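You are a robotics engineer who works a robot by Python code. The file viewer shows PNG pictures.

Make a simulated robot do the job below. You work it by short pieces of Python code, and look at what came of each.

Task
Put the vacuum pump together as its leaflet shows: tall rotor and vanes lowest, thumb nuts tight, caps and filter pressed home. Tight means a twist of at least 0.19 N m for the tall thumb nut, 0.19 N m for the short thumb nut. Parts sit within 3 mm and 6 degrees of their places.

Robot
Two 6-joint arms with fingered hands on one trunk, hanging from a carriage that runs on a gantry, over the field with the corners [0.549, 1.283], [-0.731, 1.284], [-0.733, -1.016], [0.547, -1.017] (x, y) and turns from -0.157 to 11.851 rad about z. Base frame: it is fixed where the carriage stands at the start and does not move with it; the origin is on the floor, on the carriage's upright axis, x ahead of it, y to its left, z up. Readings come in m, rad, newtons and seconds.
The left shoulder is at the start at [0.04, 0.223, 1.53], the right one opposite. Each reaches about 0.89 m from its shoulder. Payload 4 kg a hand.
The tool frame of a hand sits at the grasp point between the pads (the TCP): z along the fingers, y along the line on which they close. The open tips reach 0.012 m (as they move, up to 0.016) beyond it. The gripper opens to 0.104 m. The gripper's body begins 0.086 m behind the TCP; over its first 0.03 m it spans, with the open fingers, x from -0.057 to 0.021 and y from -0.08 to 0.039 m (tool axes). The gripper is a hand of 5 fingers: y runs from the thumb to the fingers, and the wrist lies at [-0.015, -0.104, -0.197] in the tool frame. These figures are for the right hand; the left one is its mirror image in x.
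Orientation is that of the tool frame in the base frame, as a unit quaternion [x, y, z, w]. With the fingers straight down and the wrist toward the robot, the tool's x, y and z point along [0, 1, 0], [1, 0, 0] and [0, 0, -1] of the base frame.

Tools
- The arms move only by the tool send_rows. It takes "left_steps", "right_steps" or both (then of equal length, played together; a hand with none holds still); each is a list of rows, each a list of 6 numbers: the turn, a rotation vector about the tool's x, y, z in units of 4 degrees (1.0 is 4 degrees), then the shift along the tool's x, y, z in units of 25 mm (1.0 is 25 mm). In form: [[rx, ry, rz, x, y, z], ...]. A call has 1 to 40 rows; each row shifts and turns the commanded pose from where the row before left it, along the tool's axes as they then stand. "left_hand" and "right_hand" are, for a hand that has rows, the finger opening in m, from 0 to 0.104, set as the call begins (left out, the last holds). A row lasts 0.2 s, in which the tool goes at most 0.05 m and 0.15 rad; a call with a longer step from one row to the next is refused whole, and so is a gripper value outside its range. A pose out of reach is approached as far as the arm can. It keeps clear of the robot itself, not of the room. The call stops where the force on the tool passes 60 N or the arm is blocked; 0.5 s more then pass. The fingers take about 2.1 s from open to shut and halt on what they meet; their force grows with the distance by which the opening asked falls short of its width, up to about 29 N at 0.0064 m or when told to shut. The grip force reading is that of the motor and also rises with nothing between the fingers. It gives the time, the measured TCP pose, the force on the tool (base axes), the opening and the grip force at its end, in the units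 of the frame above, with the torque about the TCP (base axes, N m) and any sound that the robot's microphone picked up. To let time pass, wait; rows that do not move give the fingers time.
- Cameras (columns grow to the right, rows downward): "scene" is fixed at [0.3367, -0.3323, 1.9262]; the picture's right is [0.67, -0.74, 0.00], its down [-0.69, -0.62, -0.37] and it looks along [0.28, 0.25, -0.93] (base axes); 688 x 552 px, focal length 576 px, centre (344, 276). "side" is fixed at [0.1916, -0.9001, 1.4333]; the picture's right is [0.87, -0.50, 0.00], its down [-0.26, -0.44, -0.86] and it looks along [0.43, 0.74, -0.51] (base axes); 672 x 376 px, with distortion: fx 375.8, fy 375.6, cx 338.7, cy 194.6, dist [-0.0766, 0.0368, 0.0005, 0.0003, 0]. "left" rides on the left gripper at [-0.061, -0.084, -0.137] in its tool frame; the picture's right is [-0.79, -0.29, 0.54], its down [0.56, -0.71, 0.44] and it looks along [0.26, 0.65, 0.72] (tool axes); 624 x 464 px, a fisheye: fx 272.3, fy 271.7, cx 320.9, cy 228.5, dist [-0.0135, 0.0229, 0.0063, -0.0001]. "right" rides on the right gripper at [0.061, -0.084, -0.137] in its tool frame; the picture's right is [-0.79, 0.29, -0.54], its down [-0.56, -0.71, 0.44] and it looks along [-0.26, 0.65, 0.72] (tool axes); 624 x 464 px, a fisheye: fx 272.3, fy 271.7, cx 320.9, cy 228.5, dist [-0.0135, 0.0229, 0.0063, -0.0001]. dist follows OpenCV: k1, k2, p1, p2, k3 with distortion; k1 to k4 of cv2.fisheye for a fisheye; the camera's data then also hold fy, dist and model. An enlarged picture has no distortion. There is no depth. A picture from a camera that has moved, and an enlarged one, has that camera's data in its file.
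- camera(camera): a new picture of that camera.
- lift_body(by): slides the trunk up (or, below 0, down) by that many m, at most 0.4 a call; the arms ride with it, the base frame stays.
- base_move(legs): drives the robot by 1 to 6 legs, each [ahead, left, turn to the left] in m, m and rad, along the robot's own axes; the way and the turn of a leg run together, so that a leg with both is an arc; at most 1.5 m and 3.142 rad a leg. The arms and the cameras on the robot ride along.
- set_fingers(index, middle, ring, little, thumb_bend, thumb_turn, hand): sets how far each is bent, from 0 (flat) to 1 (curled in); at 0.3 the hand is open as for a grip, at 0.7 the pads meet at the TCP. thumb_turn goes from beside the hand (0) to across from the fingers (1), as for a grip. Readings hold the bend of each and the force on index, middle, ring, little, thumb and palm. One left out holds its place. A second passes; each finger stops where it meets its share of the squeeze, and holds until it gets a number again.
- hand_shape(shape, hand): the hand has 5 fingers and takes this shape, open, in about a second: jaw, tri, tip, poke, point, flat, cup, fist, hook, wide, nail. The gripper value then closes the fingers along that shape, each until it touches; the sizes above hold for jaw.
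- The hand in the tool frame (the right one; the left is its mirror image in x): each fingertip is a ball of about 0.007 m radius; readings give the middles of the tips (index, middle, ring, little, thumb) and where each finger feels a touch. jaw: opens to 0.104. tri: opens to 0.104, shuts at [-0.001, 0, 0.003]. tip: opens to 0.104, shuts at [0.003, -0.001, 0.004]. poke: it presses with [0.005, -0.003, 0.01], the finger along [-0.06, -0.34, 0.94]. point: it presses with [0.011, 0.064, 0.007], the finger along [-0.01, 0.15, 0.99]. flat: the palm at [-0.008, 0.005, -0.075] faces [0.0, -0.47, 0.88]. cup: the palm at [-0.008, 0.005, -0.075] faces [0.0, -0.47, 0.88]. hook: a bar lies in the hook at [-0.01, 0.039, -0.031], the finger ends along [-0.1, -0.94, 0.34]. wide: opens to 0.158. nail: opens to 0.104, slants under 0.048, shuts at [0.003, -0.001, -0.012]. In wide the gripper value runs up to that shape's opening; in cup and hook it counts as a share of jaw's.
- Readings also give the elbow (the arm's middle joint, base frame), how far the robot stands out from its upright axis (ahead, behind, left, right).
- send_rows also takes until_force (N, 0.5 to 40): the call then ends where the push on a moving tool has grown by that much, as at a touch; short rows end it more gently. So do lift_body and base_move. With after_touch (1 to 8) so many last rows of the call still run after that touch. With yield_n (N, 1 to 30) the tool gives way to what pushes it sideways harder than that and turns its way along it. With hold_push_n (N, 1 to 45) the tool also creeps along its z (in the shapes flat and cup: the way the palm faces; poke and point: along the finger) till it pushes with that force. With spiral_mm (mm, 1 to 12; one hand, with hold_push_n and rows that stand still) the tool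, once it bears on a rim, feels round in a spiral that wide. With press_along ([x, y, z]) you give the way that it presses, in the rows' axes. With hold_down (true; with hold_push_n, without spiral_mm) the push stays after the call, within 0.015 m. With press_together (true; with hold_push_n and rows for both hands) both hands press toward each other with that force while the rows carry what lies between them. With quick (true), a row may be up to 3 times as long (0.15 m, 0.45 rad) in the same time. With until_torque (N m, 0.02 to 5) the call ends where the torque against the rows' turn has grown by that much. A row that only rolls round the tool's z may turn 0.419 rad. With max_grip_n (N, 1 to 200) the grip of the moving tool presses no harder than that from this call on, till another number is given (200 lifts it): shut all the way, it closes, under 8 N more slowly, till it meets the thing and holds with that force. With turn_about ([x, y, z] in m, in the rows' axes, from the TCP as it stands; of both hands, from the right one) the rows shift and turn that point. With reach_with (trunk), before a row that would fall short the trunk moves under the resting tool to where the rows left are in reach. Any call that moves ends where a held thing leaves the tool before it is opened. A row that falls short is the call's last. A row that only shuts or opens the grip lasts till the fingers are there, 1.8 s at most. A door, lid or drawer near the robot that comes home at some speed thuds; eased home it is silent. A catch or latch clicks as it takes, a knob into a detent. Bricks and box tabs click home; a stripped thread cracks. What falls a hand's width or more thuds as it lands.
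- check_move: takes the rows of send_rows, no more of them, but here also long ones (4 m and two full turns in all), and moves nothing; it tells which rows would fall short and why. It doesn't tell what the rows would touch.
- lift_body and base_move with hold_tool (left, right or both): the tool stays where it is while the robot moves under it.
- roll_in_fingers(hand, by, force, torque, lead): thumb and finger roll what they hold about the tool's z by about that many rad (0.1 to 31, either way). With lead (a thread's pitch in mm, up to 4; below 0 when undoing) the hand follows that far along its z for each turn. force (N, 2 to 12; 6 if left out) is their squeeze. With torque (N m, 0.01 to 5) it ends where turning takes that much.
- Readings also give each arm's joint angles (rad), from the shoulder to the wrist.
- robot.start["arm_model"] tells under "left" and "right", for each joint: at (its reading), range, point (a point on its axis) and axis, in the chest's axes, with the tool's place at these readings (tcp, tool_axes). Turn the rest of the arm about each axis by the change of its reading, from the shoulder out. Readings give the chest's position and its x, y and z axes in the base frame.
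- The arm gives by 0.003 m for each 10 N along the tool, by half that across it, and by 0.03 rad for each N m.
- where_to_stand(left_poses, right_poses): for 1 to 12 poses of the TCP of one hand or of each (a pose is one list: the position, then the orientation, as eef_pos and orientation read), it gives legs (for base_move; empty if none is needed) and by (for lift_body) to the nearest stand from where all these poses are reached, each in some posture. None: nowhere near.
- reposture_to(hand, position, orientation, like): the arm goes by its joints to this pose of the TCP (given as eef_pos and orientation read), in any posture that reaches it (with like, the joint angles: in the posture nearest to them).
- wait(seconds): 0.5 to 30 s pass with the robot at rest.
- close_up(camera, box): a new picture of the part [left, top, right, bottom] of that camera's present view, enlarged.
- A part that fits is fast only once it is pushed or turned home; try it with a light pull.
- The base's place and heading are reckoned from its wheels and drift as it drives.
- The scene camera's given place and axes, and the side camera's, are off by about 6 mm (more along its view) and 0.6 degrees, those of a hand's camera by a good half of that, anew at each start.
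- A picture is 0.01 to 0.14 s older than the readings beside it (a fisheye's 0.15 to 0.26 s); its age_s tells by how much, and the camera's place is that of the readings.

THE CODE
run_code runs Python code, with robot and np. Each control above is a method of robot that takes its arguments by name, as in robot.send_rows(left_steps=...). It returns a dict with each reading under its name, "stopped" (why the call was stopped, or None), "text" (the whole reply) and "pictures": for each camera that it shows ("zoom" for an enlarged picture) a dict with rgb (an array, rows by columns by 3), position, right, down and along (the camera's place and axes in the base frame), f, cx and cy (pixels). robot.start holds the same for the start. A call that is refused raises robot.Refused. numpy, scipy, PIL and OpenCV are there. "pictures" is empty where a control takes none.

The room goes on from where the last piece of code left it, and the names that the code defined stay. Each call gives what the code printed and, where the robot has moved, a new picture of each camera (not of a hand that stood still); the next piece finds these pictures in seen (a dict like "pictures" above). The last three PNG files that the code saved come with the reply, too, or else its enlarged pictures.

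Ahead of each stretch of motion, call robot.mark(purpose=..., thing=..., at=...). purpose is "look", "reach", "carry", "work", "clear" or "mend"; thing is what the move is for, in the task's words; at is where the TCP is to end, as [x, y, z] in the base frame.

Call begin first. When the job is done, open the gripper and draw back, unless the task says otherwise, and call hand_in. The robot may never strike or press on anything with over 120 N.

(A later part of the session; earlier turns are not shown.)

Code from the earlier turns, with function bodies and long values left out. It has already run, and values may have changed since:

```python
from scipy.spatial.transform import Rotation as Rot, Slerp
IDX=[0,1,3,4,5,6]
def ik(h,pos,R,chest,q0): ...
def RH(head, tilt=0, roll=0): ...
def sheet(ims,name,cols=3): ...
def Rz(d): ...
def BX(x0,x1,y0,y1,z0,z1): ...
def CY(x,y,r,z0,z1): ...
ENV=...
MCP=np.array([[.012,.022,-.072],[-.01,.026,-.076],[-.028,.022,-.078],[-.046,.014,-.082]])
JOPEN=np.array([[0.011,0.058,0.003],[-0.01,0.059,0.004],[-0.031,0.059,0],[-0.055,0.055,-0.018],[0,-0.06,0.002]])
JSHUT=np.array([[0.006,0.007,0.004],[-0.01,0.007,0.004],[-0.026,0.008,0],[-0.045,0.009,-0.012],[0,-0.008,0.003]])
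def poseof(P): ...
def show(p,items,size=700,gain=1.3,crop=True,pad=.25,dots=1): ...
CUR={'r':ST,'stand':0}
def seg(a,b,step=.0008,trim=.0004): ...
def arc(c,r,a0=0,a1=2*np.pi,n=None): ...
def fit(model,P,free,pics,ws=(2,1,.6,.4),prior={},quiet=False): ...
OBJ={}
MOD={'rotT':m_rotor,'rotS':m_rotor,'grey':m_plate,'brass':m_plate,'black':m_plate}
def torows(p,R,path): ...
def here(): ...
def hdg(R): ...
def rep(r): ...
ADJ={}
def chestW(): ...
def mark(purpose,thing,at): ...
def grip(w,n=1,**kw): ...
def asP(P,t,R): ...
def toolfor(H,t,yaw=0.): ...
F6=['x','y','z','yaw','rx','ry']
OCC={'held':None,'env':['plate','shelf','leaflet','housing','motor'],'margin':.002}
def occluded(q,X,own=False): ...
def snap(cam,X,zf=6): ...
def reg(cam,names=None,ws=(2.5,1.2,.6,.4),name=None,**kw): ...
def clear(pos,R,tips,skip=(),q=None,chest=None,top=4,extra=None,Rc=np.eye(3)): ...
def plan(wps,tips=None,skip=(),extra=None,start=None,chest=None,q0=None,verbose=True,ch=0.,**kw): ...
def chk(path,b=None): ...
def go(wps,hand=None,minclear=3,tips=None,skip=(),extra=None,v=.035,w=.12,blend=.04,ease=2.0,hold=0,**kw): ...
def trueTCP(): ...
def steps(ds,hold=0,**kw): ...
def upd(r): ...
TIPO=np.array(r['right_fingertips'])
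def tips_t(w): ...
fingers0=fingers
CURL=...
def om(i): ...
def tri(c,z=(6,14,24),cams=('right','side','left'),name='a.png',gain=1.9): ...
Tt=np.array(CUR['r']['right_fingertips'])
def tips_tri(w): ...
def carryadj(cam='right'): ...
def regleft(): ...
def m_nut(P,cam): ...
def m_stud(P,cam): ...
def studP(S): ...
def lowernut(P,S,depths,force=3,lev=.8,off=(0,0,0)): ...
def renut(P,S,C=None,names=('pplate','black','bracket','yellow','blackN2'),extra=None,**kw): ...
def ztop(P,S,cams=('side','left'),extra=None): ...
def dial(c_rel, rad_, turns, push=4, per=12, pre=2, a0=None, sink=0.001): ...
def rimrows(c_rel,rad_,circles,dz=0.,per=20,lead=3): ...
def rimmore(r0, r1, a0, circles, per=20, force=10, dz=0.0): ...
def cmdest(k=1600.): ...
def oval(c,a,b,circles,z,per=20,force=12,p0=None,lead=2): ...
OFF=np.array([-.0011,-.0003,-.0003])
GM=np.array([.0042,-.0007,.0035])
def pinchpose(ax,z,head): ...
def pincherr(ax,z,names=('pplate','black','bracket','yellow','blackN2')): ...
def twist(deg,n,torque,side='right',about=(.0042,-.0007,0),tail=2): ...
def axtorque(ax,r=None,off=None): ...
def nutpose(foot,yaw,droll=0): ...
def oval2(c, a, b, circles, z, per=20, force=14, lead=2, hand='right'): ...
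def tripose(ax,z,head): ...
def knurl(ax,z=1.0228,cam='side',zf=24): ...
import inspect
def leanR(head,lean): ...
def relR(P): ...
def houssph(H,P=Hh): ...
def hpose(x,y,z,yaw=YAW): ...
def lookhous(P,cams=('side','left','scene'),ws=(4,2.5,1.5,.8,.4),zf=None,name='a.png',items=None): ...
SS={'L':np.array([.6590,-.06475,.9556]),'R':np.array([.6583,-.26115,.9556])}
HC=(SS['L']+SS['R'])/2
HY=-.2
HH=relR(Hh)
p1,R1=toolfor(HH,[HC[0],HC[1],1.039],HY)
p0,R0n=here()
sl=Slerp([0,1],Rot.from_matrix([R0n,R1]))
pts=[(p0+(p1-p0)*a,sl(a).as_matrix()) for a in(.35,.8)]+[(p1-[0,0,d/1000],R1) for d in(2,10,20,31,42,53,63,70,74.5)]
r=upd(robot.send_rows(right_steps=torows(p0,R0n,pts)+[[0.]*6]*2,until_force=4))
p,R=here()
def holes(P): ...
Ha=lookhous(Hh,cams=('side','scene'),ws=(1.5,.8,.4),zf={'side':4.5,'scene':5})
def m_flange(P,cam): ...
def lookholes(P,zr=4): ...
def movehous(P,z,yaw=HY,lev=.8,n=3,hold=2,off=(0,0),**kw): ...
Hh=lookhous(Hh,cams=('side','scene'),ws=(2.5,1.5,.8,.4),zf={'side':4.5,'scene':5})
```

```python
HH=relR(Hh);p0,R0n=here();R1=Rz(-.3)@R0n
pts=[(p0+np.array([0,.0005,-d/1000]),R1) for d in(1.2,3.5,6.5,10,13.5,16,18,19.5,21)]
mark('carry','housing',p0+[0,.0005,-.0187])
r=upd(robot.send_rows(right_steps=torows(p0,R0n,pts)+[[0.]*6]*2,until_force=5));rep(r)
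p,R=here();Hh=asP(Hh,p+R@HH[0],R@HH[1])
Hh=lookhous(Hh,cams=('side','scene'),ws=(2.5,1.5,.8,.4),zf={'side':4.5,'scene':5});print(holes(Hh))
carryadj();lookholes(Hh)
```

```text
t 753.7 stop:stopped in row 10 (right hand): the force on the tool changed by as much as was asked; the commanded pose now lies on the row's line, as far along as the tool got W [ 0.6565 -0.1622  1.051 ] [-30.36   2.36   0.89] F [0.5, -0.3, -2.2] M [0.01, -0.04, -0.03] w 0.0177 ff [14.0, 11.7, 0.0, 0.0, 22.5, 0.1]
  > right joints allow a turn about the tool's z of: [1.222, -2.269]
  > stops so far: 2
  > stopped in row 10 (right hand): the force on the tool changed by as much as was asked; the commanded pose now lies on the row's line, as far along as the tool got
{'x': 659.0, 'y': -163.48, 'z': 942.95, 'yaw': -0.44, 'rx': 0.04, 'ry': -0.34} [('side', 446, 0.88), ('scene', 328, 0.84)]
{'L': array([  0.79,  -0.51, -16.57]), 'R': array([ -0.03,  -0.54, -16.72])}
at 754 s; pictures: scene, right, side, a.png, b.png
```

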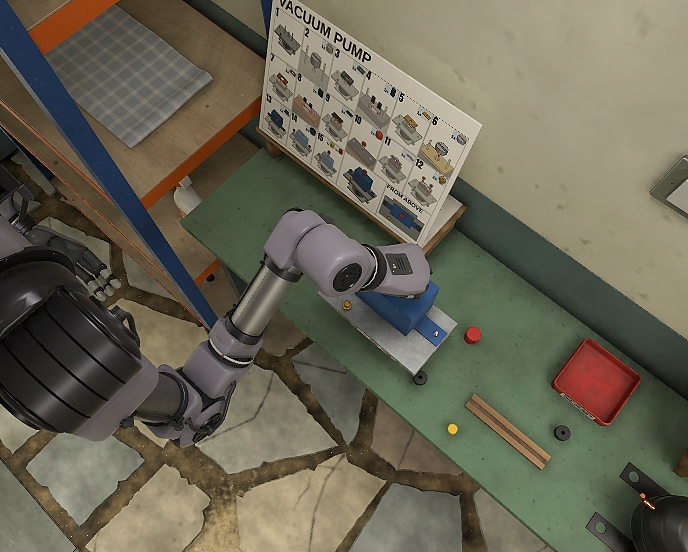

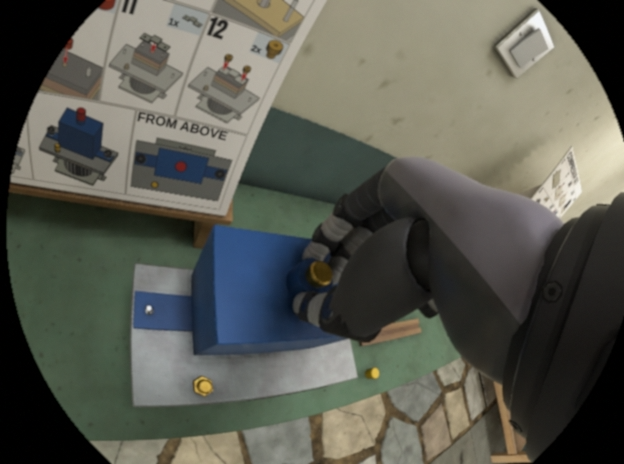

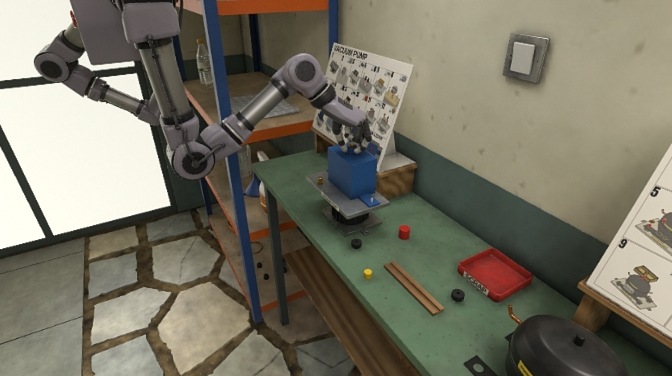

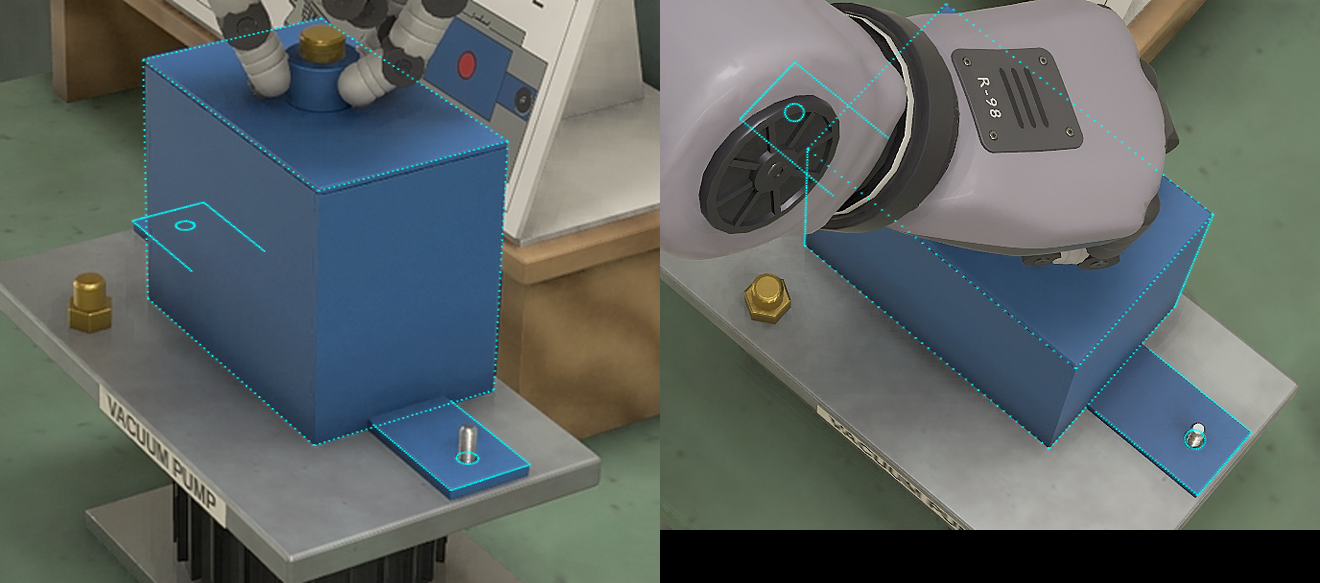

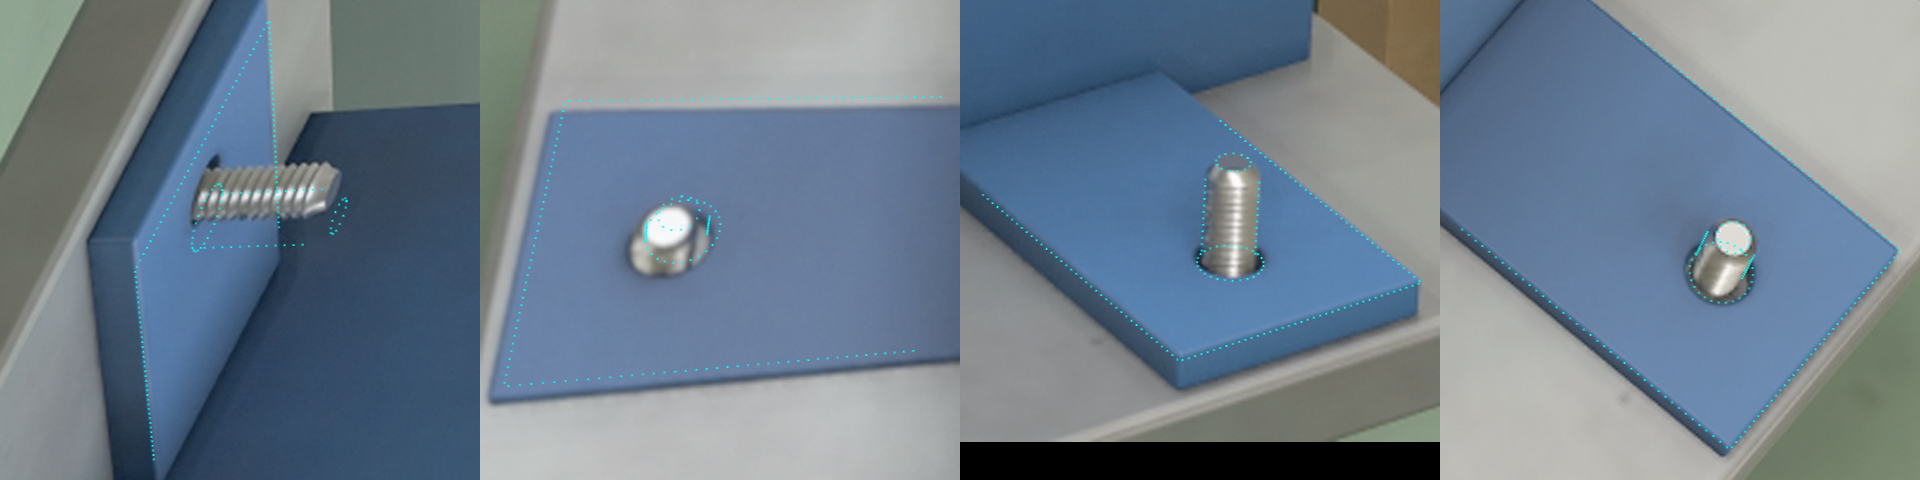

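```python
for k in('stack','stub','bracket','nutL','nutR','studL','studR'): ENV.pop(k)
ENV['housing']=BX(HC[0]-.0373,HC[0]+.0373,HC[1]-.0603,HC[1]+.0603,.938,1.0358)
ENV['neck']=(lambda f,g:(lambda X:np.minimum(f(X),g(X))))(CY(HC[0],HC[1],.0127,1.0,1.052),CY(HC[0],HC[1],.0078,1.0,1.060))
ENV['flange']=BX(HC[0]-.016,HC[0]+.016,HC[1]-.1121,HC[1]+.1121,.938,.9425)
ENV['sL']=CY(*SS['L'][:2],.003,.93,.9556);ENV['sR']=CY(*SS['R'][:2],.003,.93,.9556)
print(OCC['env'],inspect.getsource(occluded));print(OBJ['blackN1'],OBJ['blackN2'],MOD['blackN1'].__name__,OBJ['nutL'],OBJ['red'],OBJ['yellow'])
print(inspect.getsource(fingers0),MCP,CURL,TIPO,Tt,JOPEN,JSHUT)
for k in('plate','motor','foot','tabs','inlet','blackN1'): print(k,[c.cell_contents for c in ENV[k].__closure__])
tri([.6026,-.2841,.85],z=(8,20,20),cams=('right','side','scene'))
```

```text
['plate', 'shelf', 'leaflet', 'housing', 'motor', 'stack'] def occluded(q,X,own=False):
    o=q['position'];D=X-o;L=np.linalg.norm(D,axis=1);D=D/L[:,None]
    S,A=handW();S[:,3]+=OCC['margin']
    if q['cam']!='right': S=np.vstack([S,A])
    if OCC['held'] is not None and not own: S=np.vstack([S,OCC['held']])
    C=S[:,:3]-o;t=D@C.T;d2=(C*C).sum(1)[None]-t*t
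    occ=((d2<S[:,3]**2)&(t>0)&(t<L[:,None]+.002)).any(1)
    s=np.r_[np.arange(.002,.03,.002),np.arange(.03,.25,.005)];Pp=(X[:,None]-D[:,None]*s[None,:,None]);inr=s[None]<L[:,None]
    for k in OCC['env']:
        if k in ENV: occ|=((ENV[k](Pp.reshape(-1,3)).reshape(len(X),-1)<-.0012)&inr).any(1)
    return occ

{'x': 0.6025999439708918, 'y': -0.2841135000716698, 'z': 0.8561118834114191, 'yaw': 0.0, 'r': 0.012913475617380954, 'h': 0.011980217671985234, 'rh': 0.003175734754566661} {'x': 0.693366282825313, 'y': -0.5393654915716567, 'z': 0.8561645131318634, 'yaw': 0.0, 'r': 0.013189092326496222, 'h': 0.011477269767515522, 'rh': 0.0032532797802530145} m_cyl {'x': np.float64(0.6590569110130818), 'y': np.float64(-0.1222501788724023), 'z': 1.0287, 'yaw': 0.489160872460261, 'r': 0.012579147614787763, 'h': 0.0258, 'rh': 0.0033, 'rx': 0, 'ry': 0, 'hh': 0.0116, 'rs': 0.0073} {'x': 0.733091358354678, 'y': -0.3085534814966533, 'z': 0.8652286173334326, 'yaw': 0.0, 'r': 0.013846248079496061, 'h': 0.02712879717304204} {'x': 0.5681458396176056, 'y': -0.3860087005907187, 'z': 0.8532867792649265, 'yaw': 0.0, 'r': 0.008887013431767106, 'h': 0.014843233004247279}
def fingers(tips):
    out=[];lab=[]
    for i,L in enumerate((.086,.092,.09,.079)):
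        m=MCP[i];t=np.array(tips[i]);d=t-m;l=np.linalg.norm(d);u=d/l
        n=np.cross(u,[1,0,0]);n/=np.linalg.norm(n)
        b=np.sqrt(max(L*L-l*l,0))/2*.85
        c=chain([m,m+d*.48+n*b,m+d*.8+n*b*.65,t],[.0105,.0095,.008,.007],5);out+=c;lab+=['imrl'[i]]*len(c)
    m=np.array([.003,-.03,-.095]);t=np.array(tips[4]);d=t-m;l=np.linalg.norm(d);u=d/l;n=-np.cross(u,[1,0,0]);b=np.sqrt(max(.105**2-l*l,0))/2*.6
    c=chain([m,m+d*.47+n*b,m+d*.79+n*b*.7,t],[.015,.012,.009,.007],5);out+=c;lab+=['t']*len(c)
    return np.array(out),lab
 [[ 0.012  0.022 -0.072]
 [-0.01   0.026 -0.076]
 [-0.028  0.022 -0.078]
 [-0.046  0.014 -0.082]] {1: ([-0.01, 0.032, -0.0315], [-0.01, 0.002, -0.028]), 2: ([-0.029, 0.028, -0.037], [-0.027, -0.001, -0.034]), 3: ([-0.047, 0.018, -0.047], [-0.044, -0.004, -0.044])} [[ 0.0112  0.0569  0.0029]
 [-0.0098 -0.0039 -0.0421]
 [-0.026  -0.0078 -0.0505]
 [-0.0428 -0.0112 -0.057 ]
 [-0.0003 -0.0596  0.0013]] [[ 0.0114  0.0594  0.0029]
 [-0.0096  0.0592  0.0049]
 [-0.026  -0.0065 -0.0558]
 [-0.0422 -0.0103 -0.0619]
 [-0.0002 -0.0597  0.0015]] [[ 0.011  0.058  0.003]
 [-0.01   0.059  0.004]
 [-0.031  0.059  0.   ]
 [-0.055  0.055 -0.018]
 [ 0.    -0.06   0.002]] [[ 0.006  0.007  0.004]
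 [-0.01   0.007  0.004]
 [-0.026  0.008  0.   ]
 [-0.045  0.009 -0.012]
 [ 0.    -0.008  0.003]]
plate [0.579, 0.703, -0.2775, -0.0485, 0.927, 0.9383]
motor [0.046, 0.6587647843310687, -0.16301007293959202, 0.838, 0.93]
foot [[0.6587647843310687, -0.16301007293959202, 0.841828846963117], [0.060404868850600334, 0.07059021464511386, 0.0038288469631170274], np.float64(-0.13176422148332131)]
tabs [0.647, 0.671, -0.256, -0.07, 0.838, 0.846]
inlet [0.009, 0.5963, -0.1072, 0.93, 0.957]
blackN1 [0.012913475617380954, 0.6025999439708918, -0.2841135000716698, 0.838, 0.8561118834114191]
at 754 s; pictures: a.png
```

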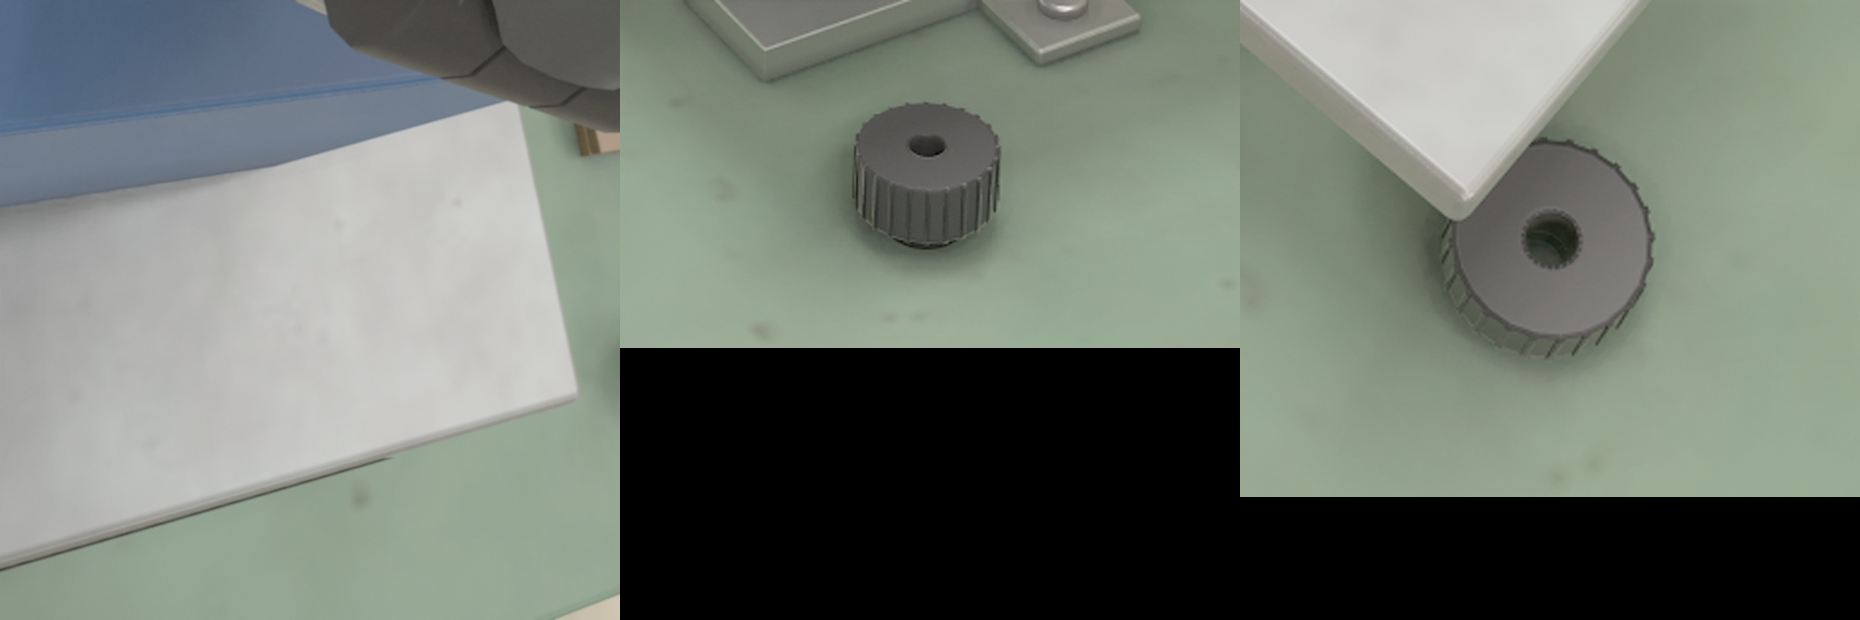

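```python
OCC['env']=['plate','shelf','leaflet','housing','motor','neck','flange']
N1=dict(OBJ['blackN1'],hh=.0118,h=.0178,rs=.0073,r=.0127)
ps=[snap(k,np.array([.6026,-.2841,.85]),20) for k in('side','scene')]
N1=fit(m_nut,N1,('x','y','z','r','hh'),ps,(1.2,.7,.4))
N2=dict(N1,x=OBJ['blackN2']['x'],y=OBJ['blackN2']['y']);ps2=[snap(k,np.array([N2['x'],N2['y'],.85]),20) for k in('side','scene')]
N2=fit(m_nut,N2,('x','y','z','r','hh'),ps2,(1.2,.7,.4))
sheet([show(p,[(m_nut,N1)],450,dots=.5,gain=1.8) for p in ps]+[show(p,[(m_nut,N2)],450,dots=.5,gain=1.8) for p in ps2],'a.png',4)
q0=np.array(CUR['r']['right_joint angles']);ch=chestW()[0]
for head in(-8,0,8):
  for roll in(14,17,20,23):
    R=RH(head,0,roll);p=np.array([N1['x'],N1['y'],.8518])-R@GM
    q,e=ik('right',p,R,ch,q0);s=f'{head} {roll} e{e:.3f} {np.round(q[IDX],2)} {clear(p,R,tips_t(.04),("blackN1",),q,ch,3)}'
    p=np.r_[SS['R'][:2],.9605]-R@GM;q,e=ik('right',p,R,ch,q0);s+=f'\n      e{e:.3f} {np.round(q[IDX],2)} {clear(p,R,tips_t(.04),("sR",),q,ch,3)}'
    print(s)
```

```text
{'x': 602.55, 'y': -284.13, 'z': 856.14, 'r': 12.83, 'hh': 12.3} [('side', 162, 0.67), ('scene', 114, 0.65)]
{'x': 693.44, 'y': -539.35, 'z': 856.02, 'r': 13.08, 'hh': 11.7} [('side', 155, 0.59), ('scene', 146, 0.56)]
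-8 14 e0.000 [-0.37  0.66  1.68  0.76 -0.61  0.22] [(6.9, 'table', 't'), (9.9, 'plate', 'i'), (21.3, 'flange', 'i')]
      e0.000 [-0.29  0.78  1.92  0.68 -0.85  0.49] [(14.6, 'flange', 't'), (15.3, 'plate', 't'), (31.0, 'housing', 'i')]
-8 17 e0.000 [-0.37  0.69  1.66  0.87 -0.59  0.17] [(6.6, 'table', 't'), (13.8, 'plate', 'i'), (24.7, 'flange', 'i')]
      e0.000 [-0.3   0.82  1.9   0.76 -0.8   0.48] [(14.4, 'flange', 't'), (15.0, 'plate', 't'), (31.0, 'housing', 'i')]
-8 20 e0.000 [-0.36  0.71  1.64  0.99 -0.57  0.11] [(6.4, 'table', 't'), (17.6, 'plate', 'i'), (26.9, 'tabs', 'i')]
      e0.000 [-0.31  0.85  1.88  0.85 -0.76  0.47] [(14.2, 'flange', 't'), (14.8, 'plate', 't'), (31.1, 'housing', 'i')]
-8 23 e0.000 [-0.36  0.74  1.61  1.13 -0.56  0.04] [(6.2, 'table', 't'), (21.3, 'plate', 'i'), (27.0, 'tabs', 'i')]
      e0.000 [-0.31  0.87  1.86  0.94 -0.71  0.44] [(14.0, 'flange', 't'), (14.6, 'plate', 't'), (31.1, 'housing', 'i')]
0 14 e0.000 [-0.34  0.71  1.65  0.96 -0.64 -0.03] [(6.8, 'plate', 'i'), (6.9, 'table', 't'), (18.1, 'flange', 'i')]
      e0.000 [-0.26  0.83  1.89  0.86 -0.85  0.29] [(14.4, 'flange', 't'), (15.3, 'plate', 't'), (27.2, 'housing', 'i')]
0 17 e0.000 [-0.33  0.73  1.62  1.08 -0.64 -0.08] [(6.6, 'table', 't'), (10.8, 'plate', 'i'), (21.1, 'flange', 'i')]
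      e0.000 [-0.27  0.86  1.87  0.95 -0.81  0.27] [(14.2, 'flange', 't'), (15.0, 'plate', 't'), (27.2, 'housing', 'i')]
0 20 e0.000 [-0.32  0.75  1.59  1.2  -0.64 -0.15] [(6.4, 'table', 't'), (14.4, 'plate', 'i'), (24.0, 'tabs', 'i')]
      e0.000 [-0.26  0.88  1.84  1.05 -0.78  0.23] [(14.0, 'flange', 't'), (14.8, 'plate', 't'), (27.3, 'housing', 'i')]
0 23 e0.000 [-0.3   0.77  1.55  1.33 -0.65 -0.22] [(6.2, 'table', 't'), (17.9, 'plate', 'i'), (24.1, 'tabs', 'i')]
      e0.000 [-0.26  0.9   1.81  1.15 -0.76  0.19] [(13.8, 'flange', 't'), (14.6, 'plate', 't'), (27.4, 'housing', 'i')]
8 14 e0.000 [-0.3   0.74  1.61  1.14 -0.71 -0.26] [(3.6, 'plate', 'i'), (6.9, 'table', 't'), (15.1, 'flange', 'i')]
      e0.000 [-0.22  0.86  1.85  1.03 -0.87  0.07] [(14.0, 'flange', 't'), (15.3, 'plate', 't'), (23.5, 'housing', 'i')]
8 17 e0.000 [-0.28  0.75  1.57  1.25 -0.72 -0.32] [(6.6, 'table', 't'), (7.5, 'plate', 'i'), (17.7, 'flange', 'i')]
      e0.000 [-0.22  0.88  1.82  1.12 -0.86  0.04] [(13.8, 'flange', 't'), (15.0, 'plate', 't'), (23.5, 'housing', 'i')]
8 20 e0.000 [-0.26  0.77  1.53  1.36 -0.74 -0.38] [(6.4, 'table', 't'), (10.9, 'plate', 'i'), (20.7, 'flange', 'i')]
      e0.000 [-0.2   0.89  1.79  1.22 -0.85  0.  ] [(13.6, 'flange', 't'), (14.8, 'plate', 't'), (23.6, 'housing', 'i')]
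8 23 e0.000 [-0.23  0.78  1.48  1.45 -0.77 -0.43] [(6.2, 'table', 't'), (14.3, 'plate', 'i'), (21.7, 'tabs', 'i')]
      e0.000 [-0.19  0.9   1.75  1.31 -0.85 -0.04] [(13.4, 'flange', 't'), (14.6, 'plate', 't'), (23.7, 'housing', 'i')]
at 754 s; pictures: a.png
```

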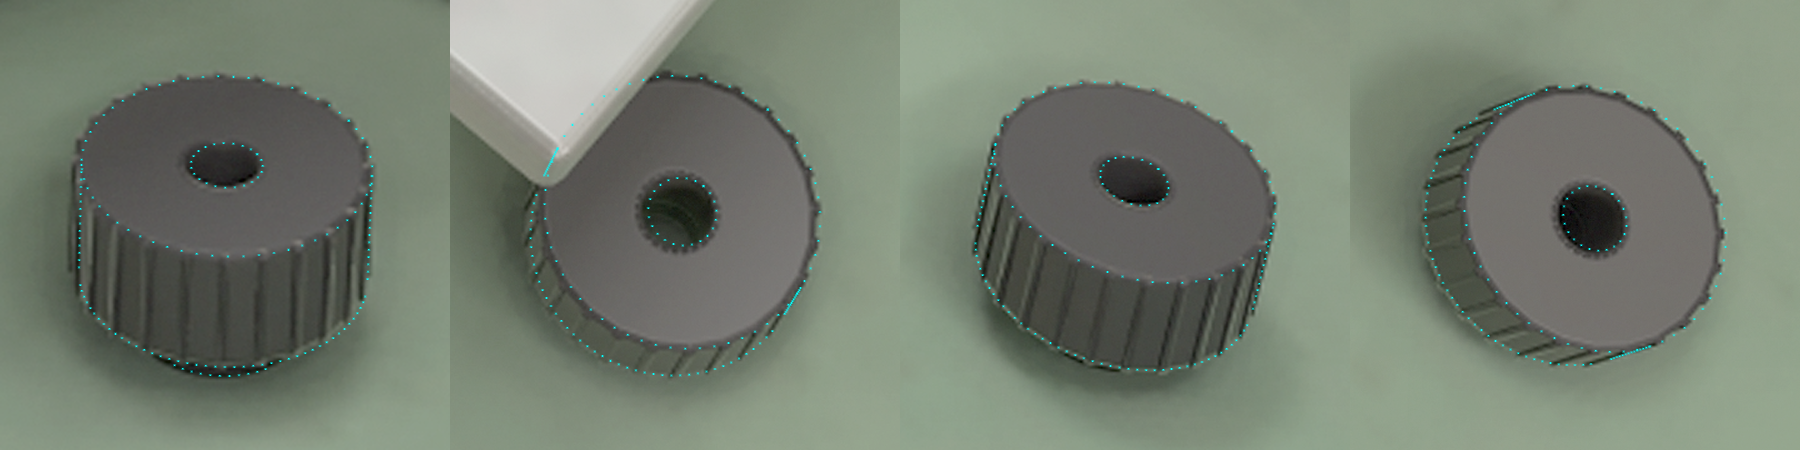

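```python
OBJ['blackN1']=N1;OBJ['blackN2']=N2;MOD['blackN1']=MOD['blackN2']=m_nut
RN1=RH(0,0,18);pN1=np.array([N1['x'],N1['y'],.8518])-RN1@GM-OFF
p0,R0n=here()
w1=[(p0+[0,0,.034],R0n),(np.array([.64,-.255,1.085]),RH(-18,0,4)),(np.array([.62,-.31,1.03]),RH(-8,0,10))]
path=plan(w1,tips=tips_tri(.04),blend=.025);print(chk(path));q1=plan.q
w2=[(np.array([.606,-.325,.93]),RH(-2,0,17)),(pN1+[0,-.012,.032],RN1),(pN1+[0,-.003,.019],RN1)]
plan(w2,tips=tips_t(.07),start=path[-1],q0=q1,blend=.02);plan(w2,tips=tips_t(.042),start=path[-1],q0=q1,blend=.02);
```

```text
8 rows ikerr 0.0219 margins [0.44 0.39 0.19 2.39 0.33 1.73] |j6|>0.50 qend [-0.71  1.41  2.02  0.47 -0.5   1.2 ] 
   [(6.0, 'neck', 'i', 0.0), (8.8, 'housing', 't', 0.0), (76.8, 'sR', 'i', 0.97), (83.5, 'flange', 'i', 0.97), (86.5, 'plate', 't', 0.97), (98.0, 'inlet', 't', 0.0)]
right hand would fall short: row 6, 7, 8 (row 6: the arm can't take that pose from this posture; short by 0.033 m and 0.087 rad; the last pose is in reach with the trunk moved by 0.05 m; with reach_with the robot looks for a place from which the rows are in reach)
7 rows ikerr 0.0203 margins [0.23 1.03 0.51 1.71 1.38 0.66] |j6|>0.02 qend [-0.36  0.8   1.67  1.12 -0.62 -0.03] 
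   [(9.5, 'plate', 'i', 0.96), (15.0, 'flange', 'i', 0.96), (25.0, 'sR', 'i', 0.96), (25.5, 'blackN1', 't', 0.96), (26.3, 'table', 't', 0.96), (30.4, 'tabs', 'i', 0.96)]
7 rows ikerr 0.0203 margins [0.23 1.03 0.51 1.71 1.38 0.66] |j6|>0.02 qend [-0.36  0.8   1.67  1.12 -0.62 -0.03] 
   [(10.0, 'plate', 'i', 0.96), (14.1, 'blackN1', 't', 0.96), (15.9, 'flange', 'i', 0.96), (25.9, 'table', 't', 0.96), (27.3, 'sR', 'i', 0.96), (33.8, 'tabs', 'i', 0.96)]
at 754 s; pictures: scene, side
```

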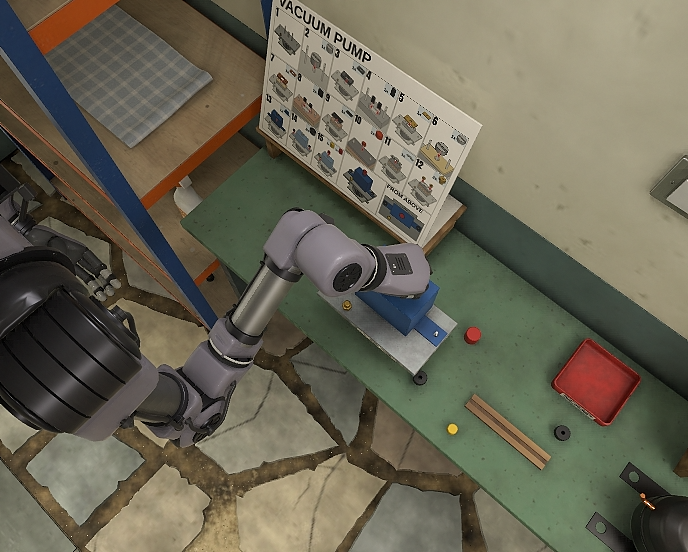

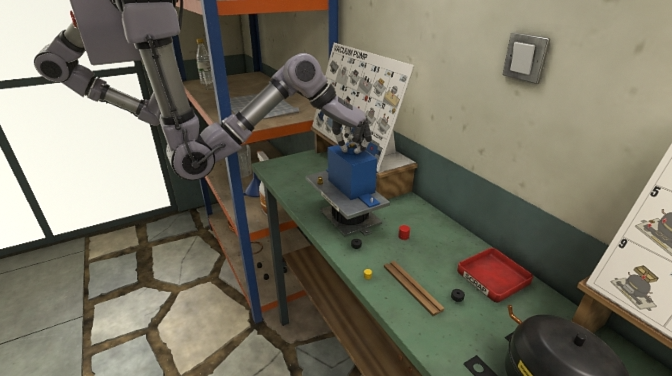

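```python
cands={
'a':([(p0+[0,0,.034],R0n),(np.array([.67,-.255,1.075]),RH(-28,0,0)),(np.array([.655,-.315,1.0]),RH(-20,-2,2))],[(np.array([.618,-.335,.925]),RH(-8,0,10))]),
'b':([(p0+[0,0,.034],R0n),(np.array([.665,-.25,1.075]),RH(-28,-2,-2)),(np.array([.645,-.305,1.0]),RH(-18,-4,0))],[(np.array([.614,-.33,.925]),RH(-6,-2,10))]),
}
for k,(w1,w2) in cands.items():
    print(k);path=plan(w1,tips=tips_tri(.04),blend=.025);print(chk(path));q1=plan.q
    print(clear(*path[-1],tips_t(.104)))
    w2=w2+[(pN1+[0,-.012,.032],RN1),(pN1+[0,-.003,.019],RN1)]
    p2=plan(w2,tips=tips_t(.07),start=path[-1],q0=q1,blend=.02);print(chk(path+p2))
```

```text
a
9 rows ikerr 0.0000 margins [0.89 0.39 0.27 2.44 0.32 2.22] |j6|>1.10 qend [-0.27  0.84  1.99  0.42 -1.1   0.76] 
   [(6.0, 'neck', 'i', 0.0), (8.5, 'housing', 't', 0.0), (58.1, 'flange', 't', 0.97), (58.9, 'sR', 't', 0.97), (59.2, 'plate', 't', 0.97), (97.7, 'inlet', 't', 0.0)]
every row is in reach
[(57.8, 'plate', 't'), (65.1, 'housing', 't'), (68.5, 'flange', 't'), (72.4, 'sR', 't')]
7 rows ikerr 0.0000 margins [0.71 1.2  0.54 1.73 0.97 2.25] |j6|>0.59 qend [-0.36  0.8   1.67  1.12 -0.62 -0.03] 
   [(9.5, 'plate', 'i', 0.95), (15.0, 'flange', 'i', 0.95), (25.0, 'sR', 'i', 0.95), (25.5, 'blackN1', 't', 0.95), (26.3, 'table', 't', 0.95), (30.4, 'tabs', 'i', 0.95)]
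every row is in reach
b
9 rows ikerr 0.0000 margins [0.89 0.39 0.27 2.44 0.3  2.27] |j6|>1.17 qend [-0.26  0.82  2.02  0.42 -1.17  0.71] 
   [(6.7, 'neck', 'i', 0.0), (12.2, 'housing', 't', 0.0), (51.5, 'sR', 'i', 0.96), (53.3, 'flange', 'i', 0.96), (55.9, 'plate', 'i', 0.96), (101.1, 'inlet', 't', 0.0)]
every row is in reach
[(57.7, 'plate', 'i'), (59.2, 'housing', 't'), (61.4, 'flange', 'i'), (67.3, 'sR', 'i')]
7 rows ikerr 0.0000 margins [0.72 1.2  0.51 1.73 0.9  2.29] |j6|>0.60 qend [-0.36  0.8   1.67  1.12 -0.62 -0.03] 
   [(9.5, 'plate', 'i', 0.95), (15.0, 'flange', 'i', 0.95), (25.0, 'sR', 'i', 0.95), (25.5, 'blackN1', 't', 0.95), (26.3, 'table', 't', 0.95), (30.4, 'tabs', 'i', 0.95)]
every row is in reach
at 754 s; pictures: scene, side
```

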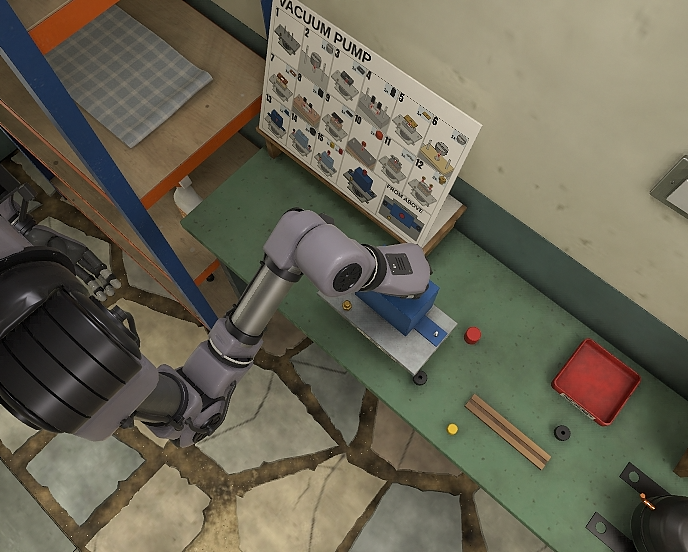

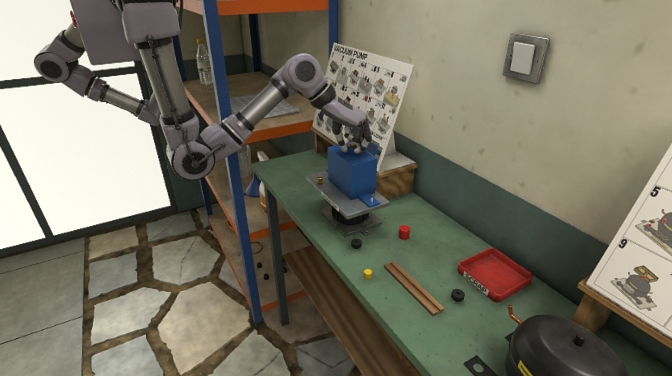

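```python
w1,w2=cands['b']
mark('clear','housing',p0+[0,0,.034])
grip(.04,1,max_grip_n=200)
assert max(CUR['r']['right_finger forces'])<1 and CUR['r']['right_width']>.036
mark('reach','short thumb nut',pN1)
go(w1,tips=tips_tri(.04),blend=.025)
r=upd(robot.hand_shape(shape='tip',hand='right'));rep(r)
go(w2+[(pN1+[0,-.012,.032],RN1),(pN1+[0,-.003,.019],RN1)],hand=.042,tips=tips_t(.07),blend=.02,hold=2)
OCC['held']=None;ADJ.pop('right',None)
reg('right',['foot','blackN1','yellow','red','blackN2'],prior=(.006,.005),ws=(4,2.5,1.2,.6,.4),name='b.png')
pt,Rt=trueTCP();e=(np.array([N1['x'],N1['y'],.8518])-(pt+Rt@GM))*1000;print('to go',e,'true-here',(pt-here()[0])*1000,hdg(Rt),CUR['r']['right_fingertips'])
Hs2=lookhous(Hh,cams=('side','scene'),ws=(1.5,.8,.4),zf={'side':4.5,'scene':5});print(holes(Hs2))
```

```text
t 755.3 stop:None W [ 0.6566 -0.1623  1.0512] [-30.36   2.36   0.89] F [0.6, 0.3, 0.3] M [0.02, 0.03, -0.03] w 0.0414 ff [0.0, 0.0, 0.0, 0.0, 0.6, 0.0]
  > right joints allow a turn about the tool's z of: [1.222, -2.269]
  > stops so far: 2
  tips [[0.0077, 0.0283, 0.0038], [-0.0099, 0.0268, 0.0033], [-0.026, -0.007, -0.0558], [-0.0415, -0.0103, -0.0621], [0.0009, -0.0283, 0.0028]] grip 0.1 bend [0.54, 0.55, 0.95, 0.97, 0.54, 1.0]
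9 rows ikerr 0.0000 margins [0.89 0.39 0.27 2.44 0.3  2.27] |j6|>1.17 qend [-0.26  0.82  2.02  0.42 -1.17  0.71] 
   [(6.8, 'neck', 'i', 0.0), (12.4, 'housing', 't', 0.0), (51.5, 'sR', 'i', 0.96), (53.3, 'flange', 'i', 0.96), (55.9, 'plate', 'i', 0.96), (101.3, 'inlet', 't', 0.0)]
t 757.6 stop:None W [ 0.6452 -0.3043  1.0001] [-18.06  -3.94   0.03] F [-1.0, 0.4, 1.0] M [0.02, 0.0, -0.02] w 0.0407 ff [0.0, 0.0, 0.1, 0.0, 0.0, 0.0]
  > right joints allow a turn about the tool's z of: [1.396, -2.094]
  > stops so far: 2
  miss mm [0.23 0.71 0.1 ] deg [ 0.01 -0.06 -0.06]
t 758.5 stop:None W [ 0.6451 -0.3046  1.0001] [-18.06  -3.94   0.03] F [0.3, -0.6, -1.1] M [0.01, 0.0, 0.01] w 0.0936 ff [0.0, 0.0, 0.0, 0.0, 0.1, 0.0]
  > stops so far: 2
7 rows ikerr 0.0000 margins [0.72 1.2  0.5  1.73 0.9  2.29] |j6|>0.60 qend [-0.37  0.8   1.67  1.12 -0.62 -0.03] 
   [(9.5, 'plate', 'i', 0.95), (15.0, 'flange', 'i', 0.95), (25.0, 'sR', 'i', 0.95), (25.5, 'blackN1', 't', 0.95), (26.3, 'table', 't', 0.95), (30.4, 'tabs', 'i', 0.95)]
t 761.3 stop:None W [ 0.6021 -0.2899  0.8714] [ 0.25  0.04 18.06] F [0.1, -0.5, 0.6] M [0.0, 0.03, 0.01] w 0.0401 ff [0.1, 0.0, 0.1, 0.0, 0.1, 0.0]
  > right joints allow a turn about the tool's z of: [2.443, -1.92]
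  > stops so far: 2
  miss mm [-2.22  2.01 -1.73] deg [ 0.06 -0.04  0.25]
['foot', 'blackN1', 'yellow']
right reg [-1.78 -3.6   0.04] [0.2  0.09 0.07] [(153, 0.95), (129, 0.63), (125, 0.94)]
to go [  1.1715   3.2049 -16.1349] true-here [-0.0189 -2.5182 -1.458 ] [ 0.3171 -0.0489 18.2605] [[0.0078, 0.0261, 0.0048], [-0.0103, -0.0039, -0.0473], [-0.0261, -0.0076, -0.0553], [-0.0423, -0.0096, -0.0611], [-0.0005, -0.0289, 0.0034]]
{'x': 659.1, 'y': -163.33, 'z': 942.85, 'yaw': -0.53, 'rx': -0.03, 'ry': -0.05} [('side', 328, 0.95), ('scene', 568, 0.78)]
{'L': array([  1.01,  -0.37, -16.81]), 'R': array([ -0.1 ,  -0.4 , -16.69])}
at 761 s; pictures: scene, right, side, b.png, a.png
```

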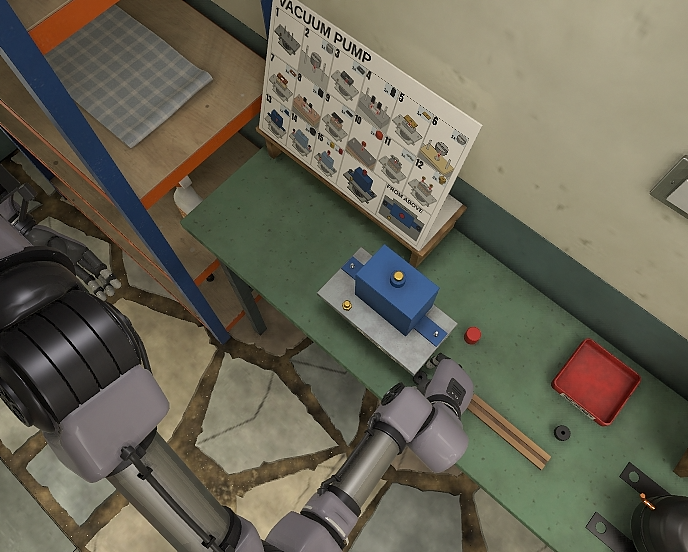

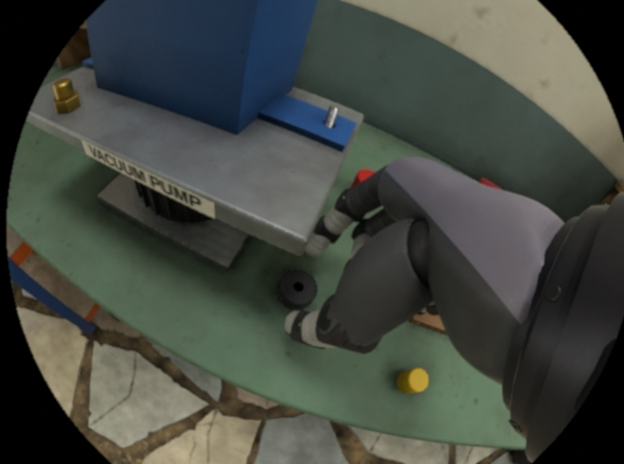

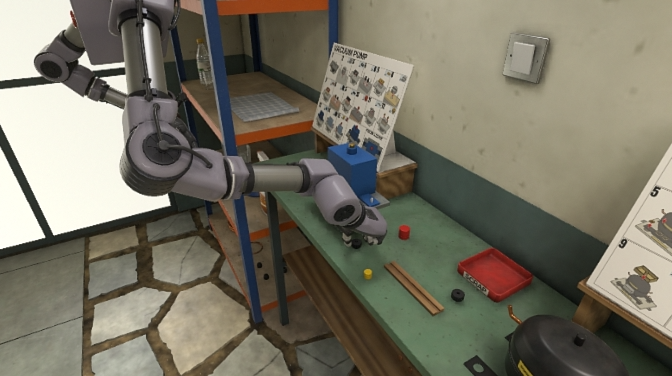

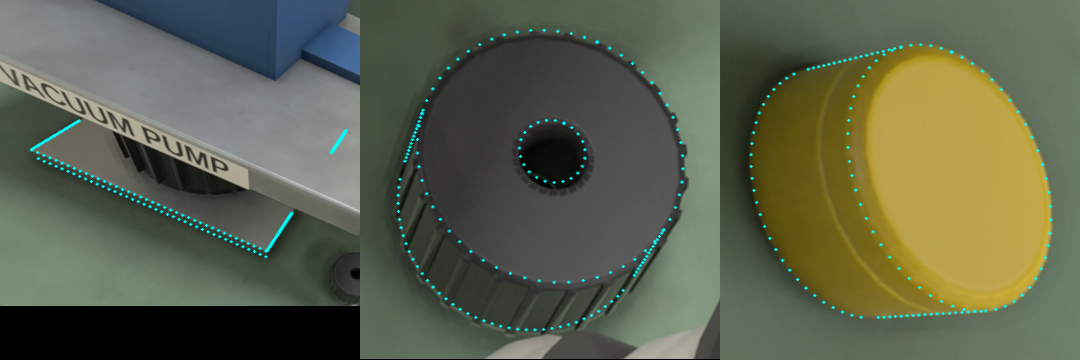

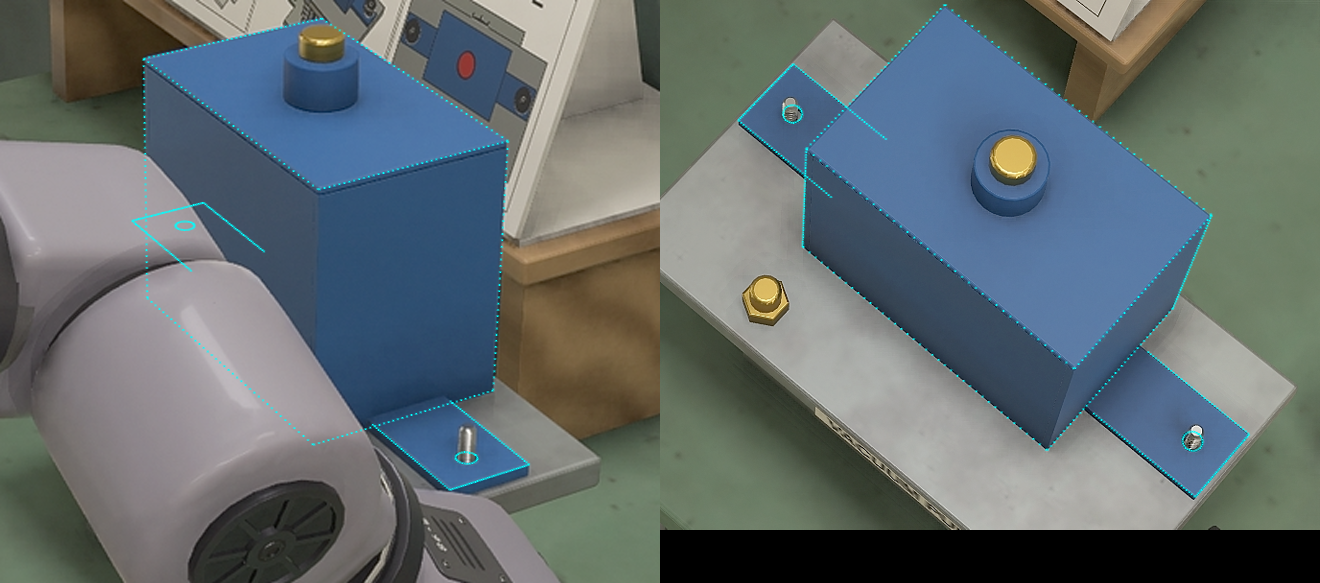

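```python
OBJ['housing']=Hs2
mark('reach','short thumb nut',here()[0]+e/1000)
steps([[.5,1.2,-4],[1,2.6,-11],[1,3.0,-15.5]],hold=2,until_force=4)
carryadj();reg('right',['foot','blackN1','yellow'],prior=(.003,.002),ws=(2.5,1.2,.6,.4))
pt,Rt=trueTCP();e=(np.array([N1['x'],N1['y'],.8518])-(pt+Rt@GM))*1000;print('to go',e,'true-here',(pt-here()[0])*1000,hdg(Rt))
tri([N1['x'],N1['y'],.852],z=(5,18,12),cams=('right','side','left'))
```

```text
t 762.5 stop:None W [ 0.6051 -0.2884  0.8568] [ 0.25  0.04 18.06] F [0.6, -0.6, -0.4] M [-0.03, -0.02, -0.03] w 0.0406 ff [0.0, 0.0, 0.1, 0.0, 0.0, 0.1]
  > right joints allow a turn about the tool's z of: [2.618, -1.571]
  > stops so far: 2
  tip [ 0.6312 -0.2794  0.8547] None
['foot', 'blackN1', 'yellow']
right reg [-1.42  3.53  0.72] [-0.43 -0.01 -0.15] [(141, 0.95), (131, 0.69), (125, 0.93)]
to go [ 0.0202  0.2637 -1.1098] true-here [-1.8809 -1.0641 -1.8447] [ 0.167  -0.043  17.8284]
at 763 s; pictures: scene, right, side, a.png
```

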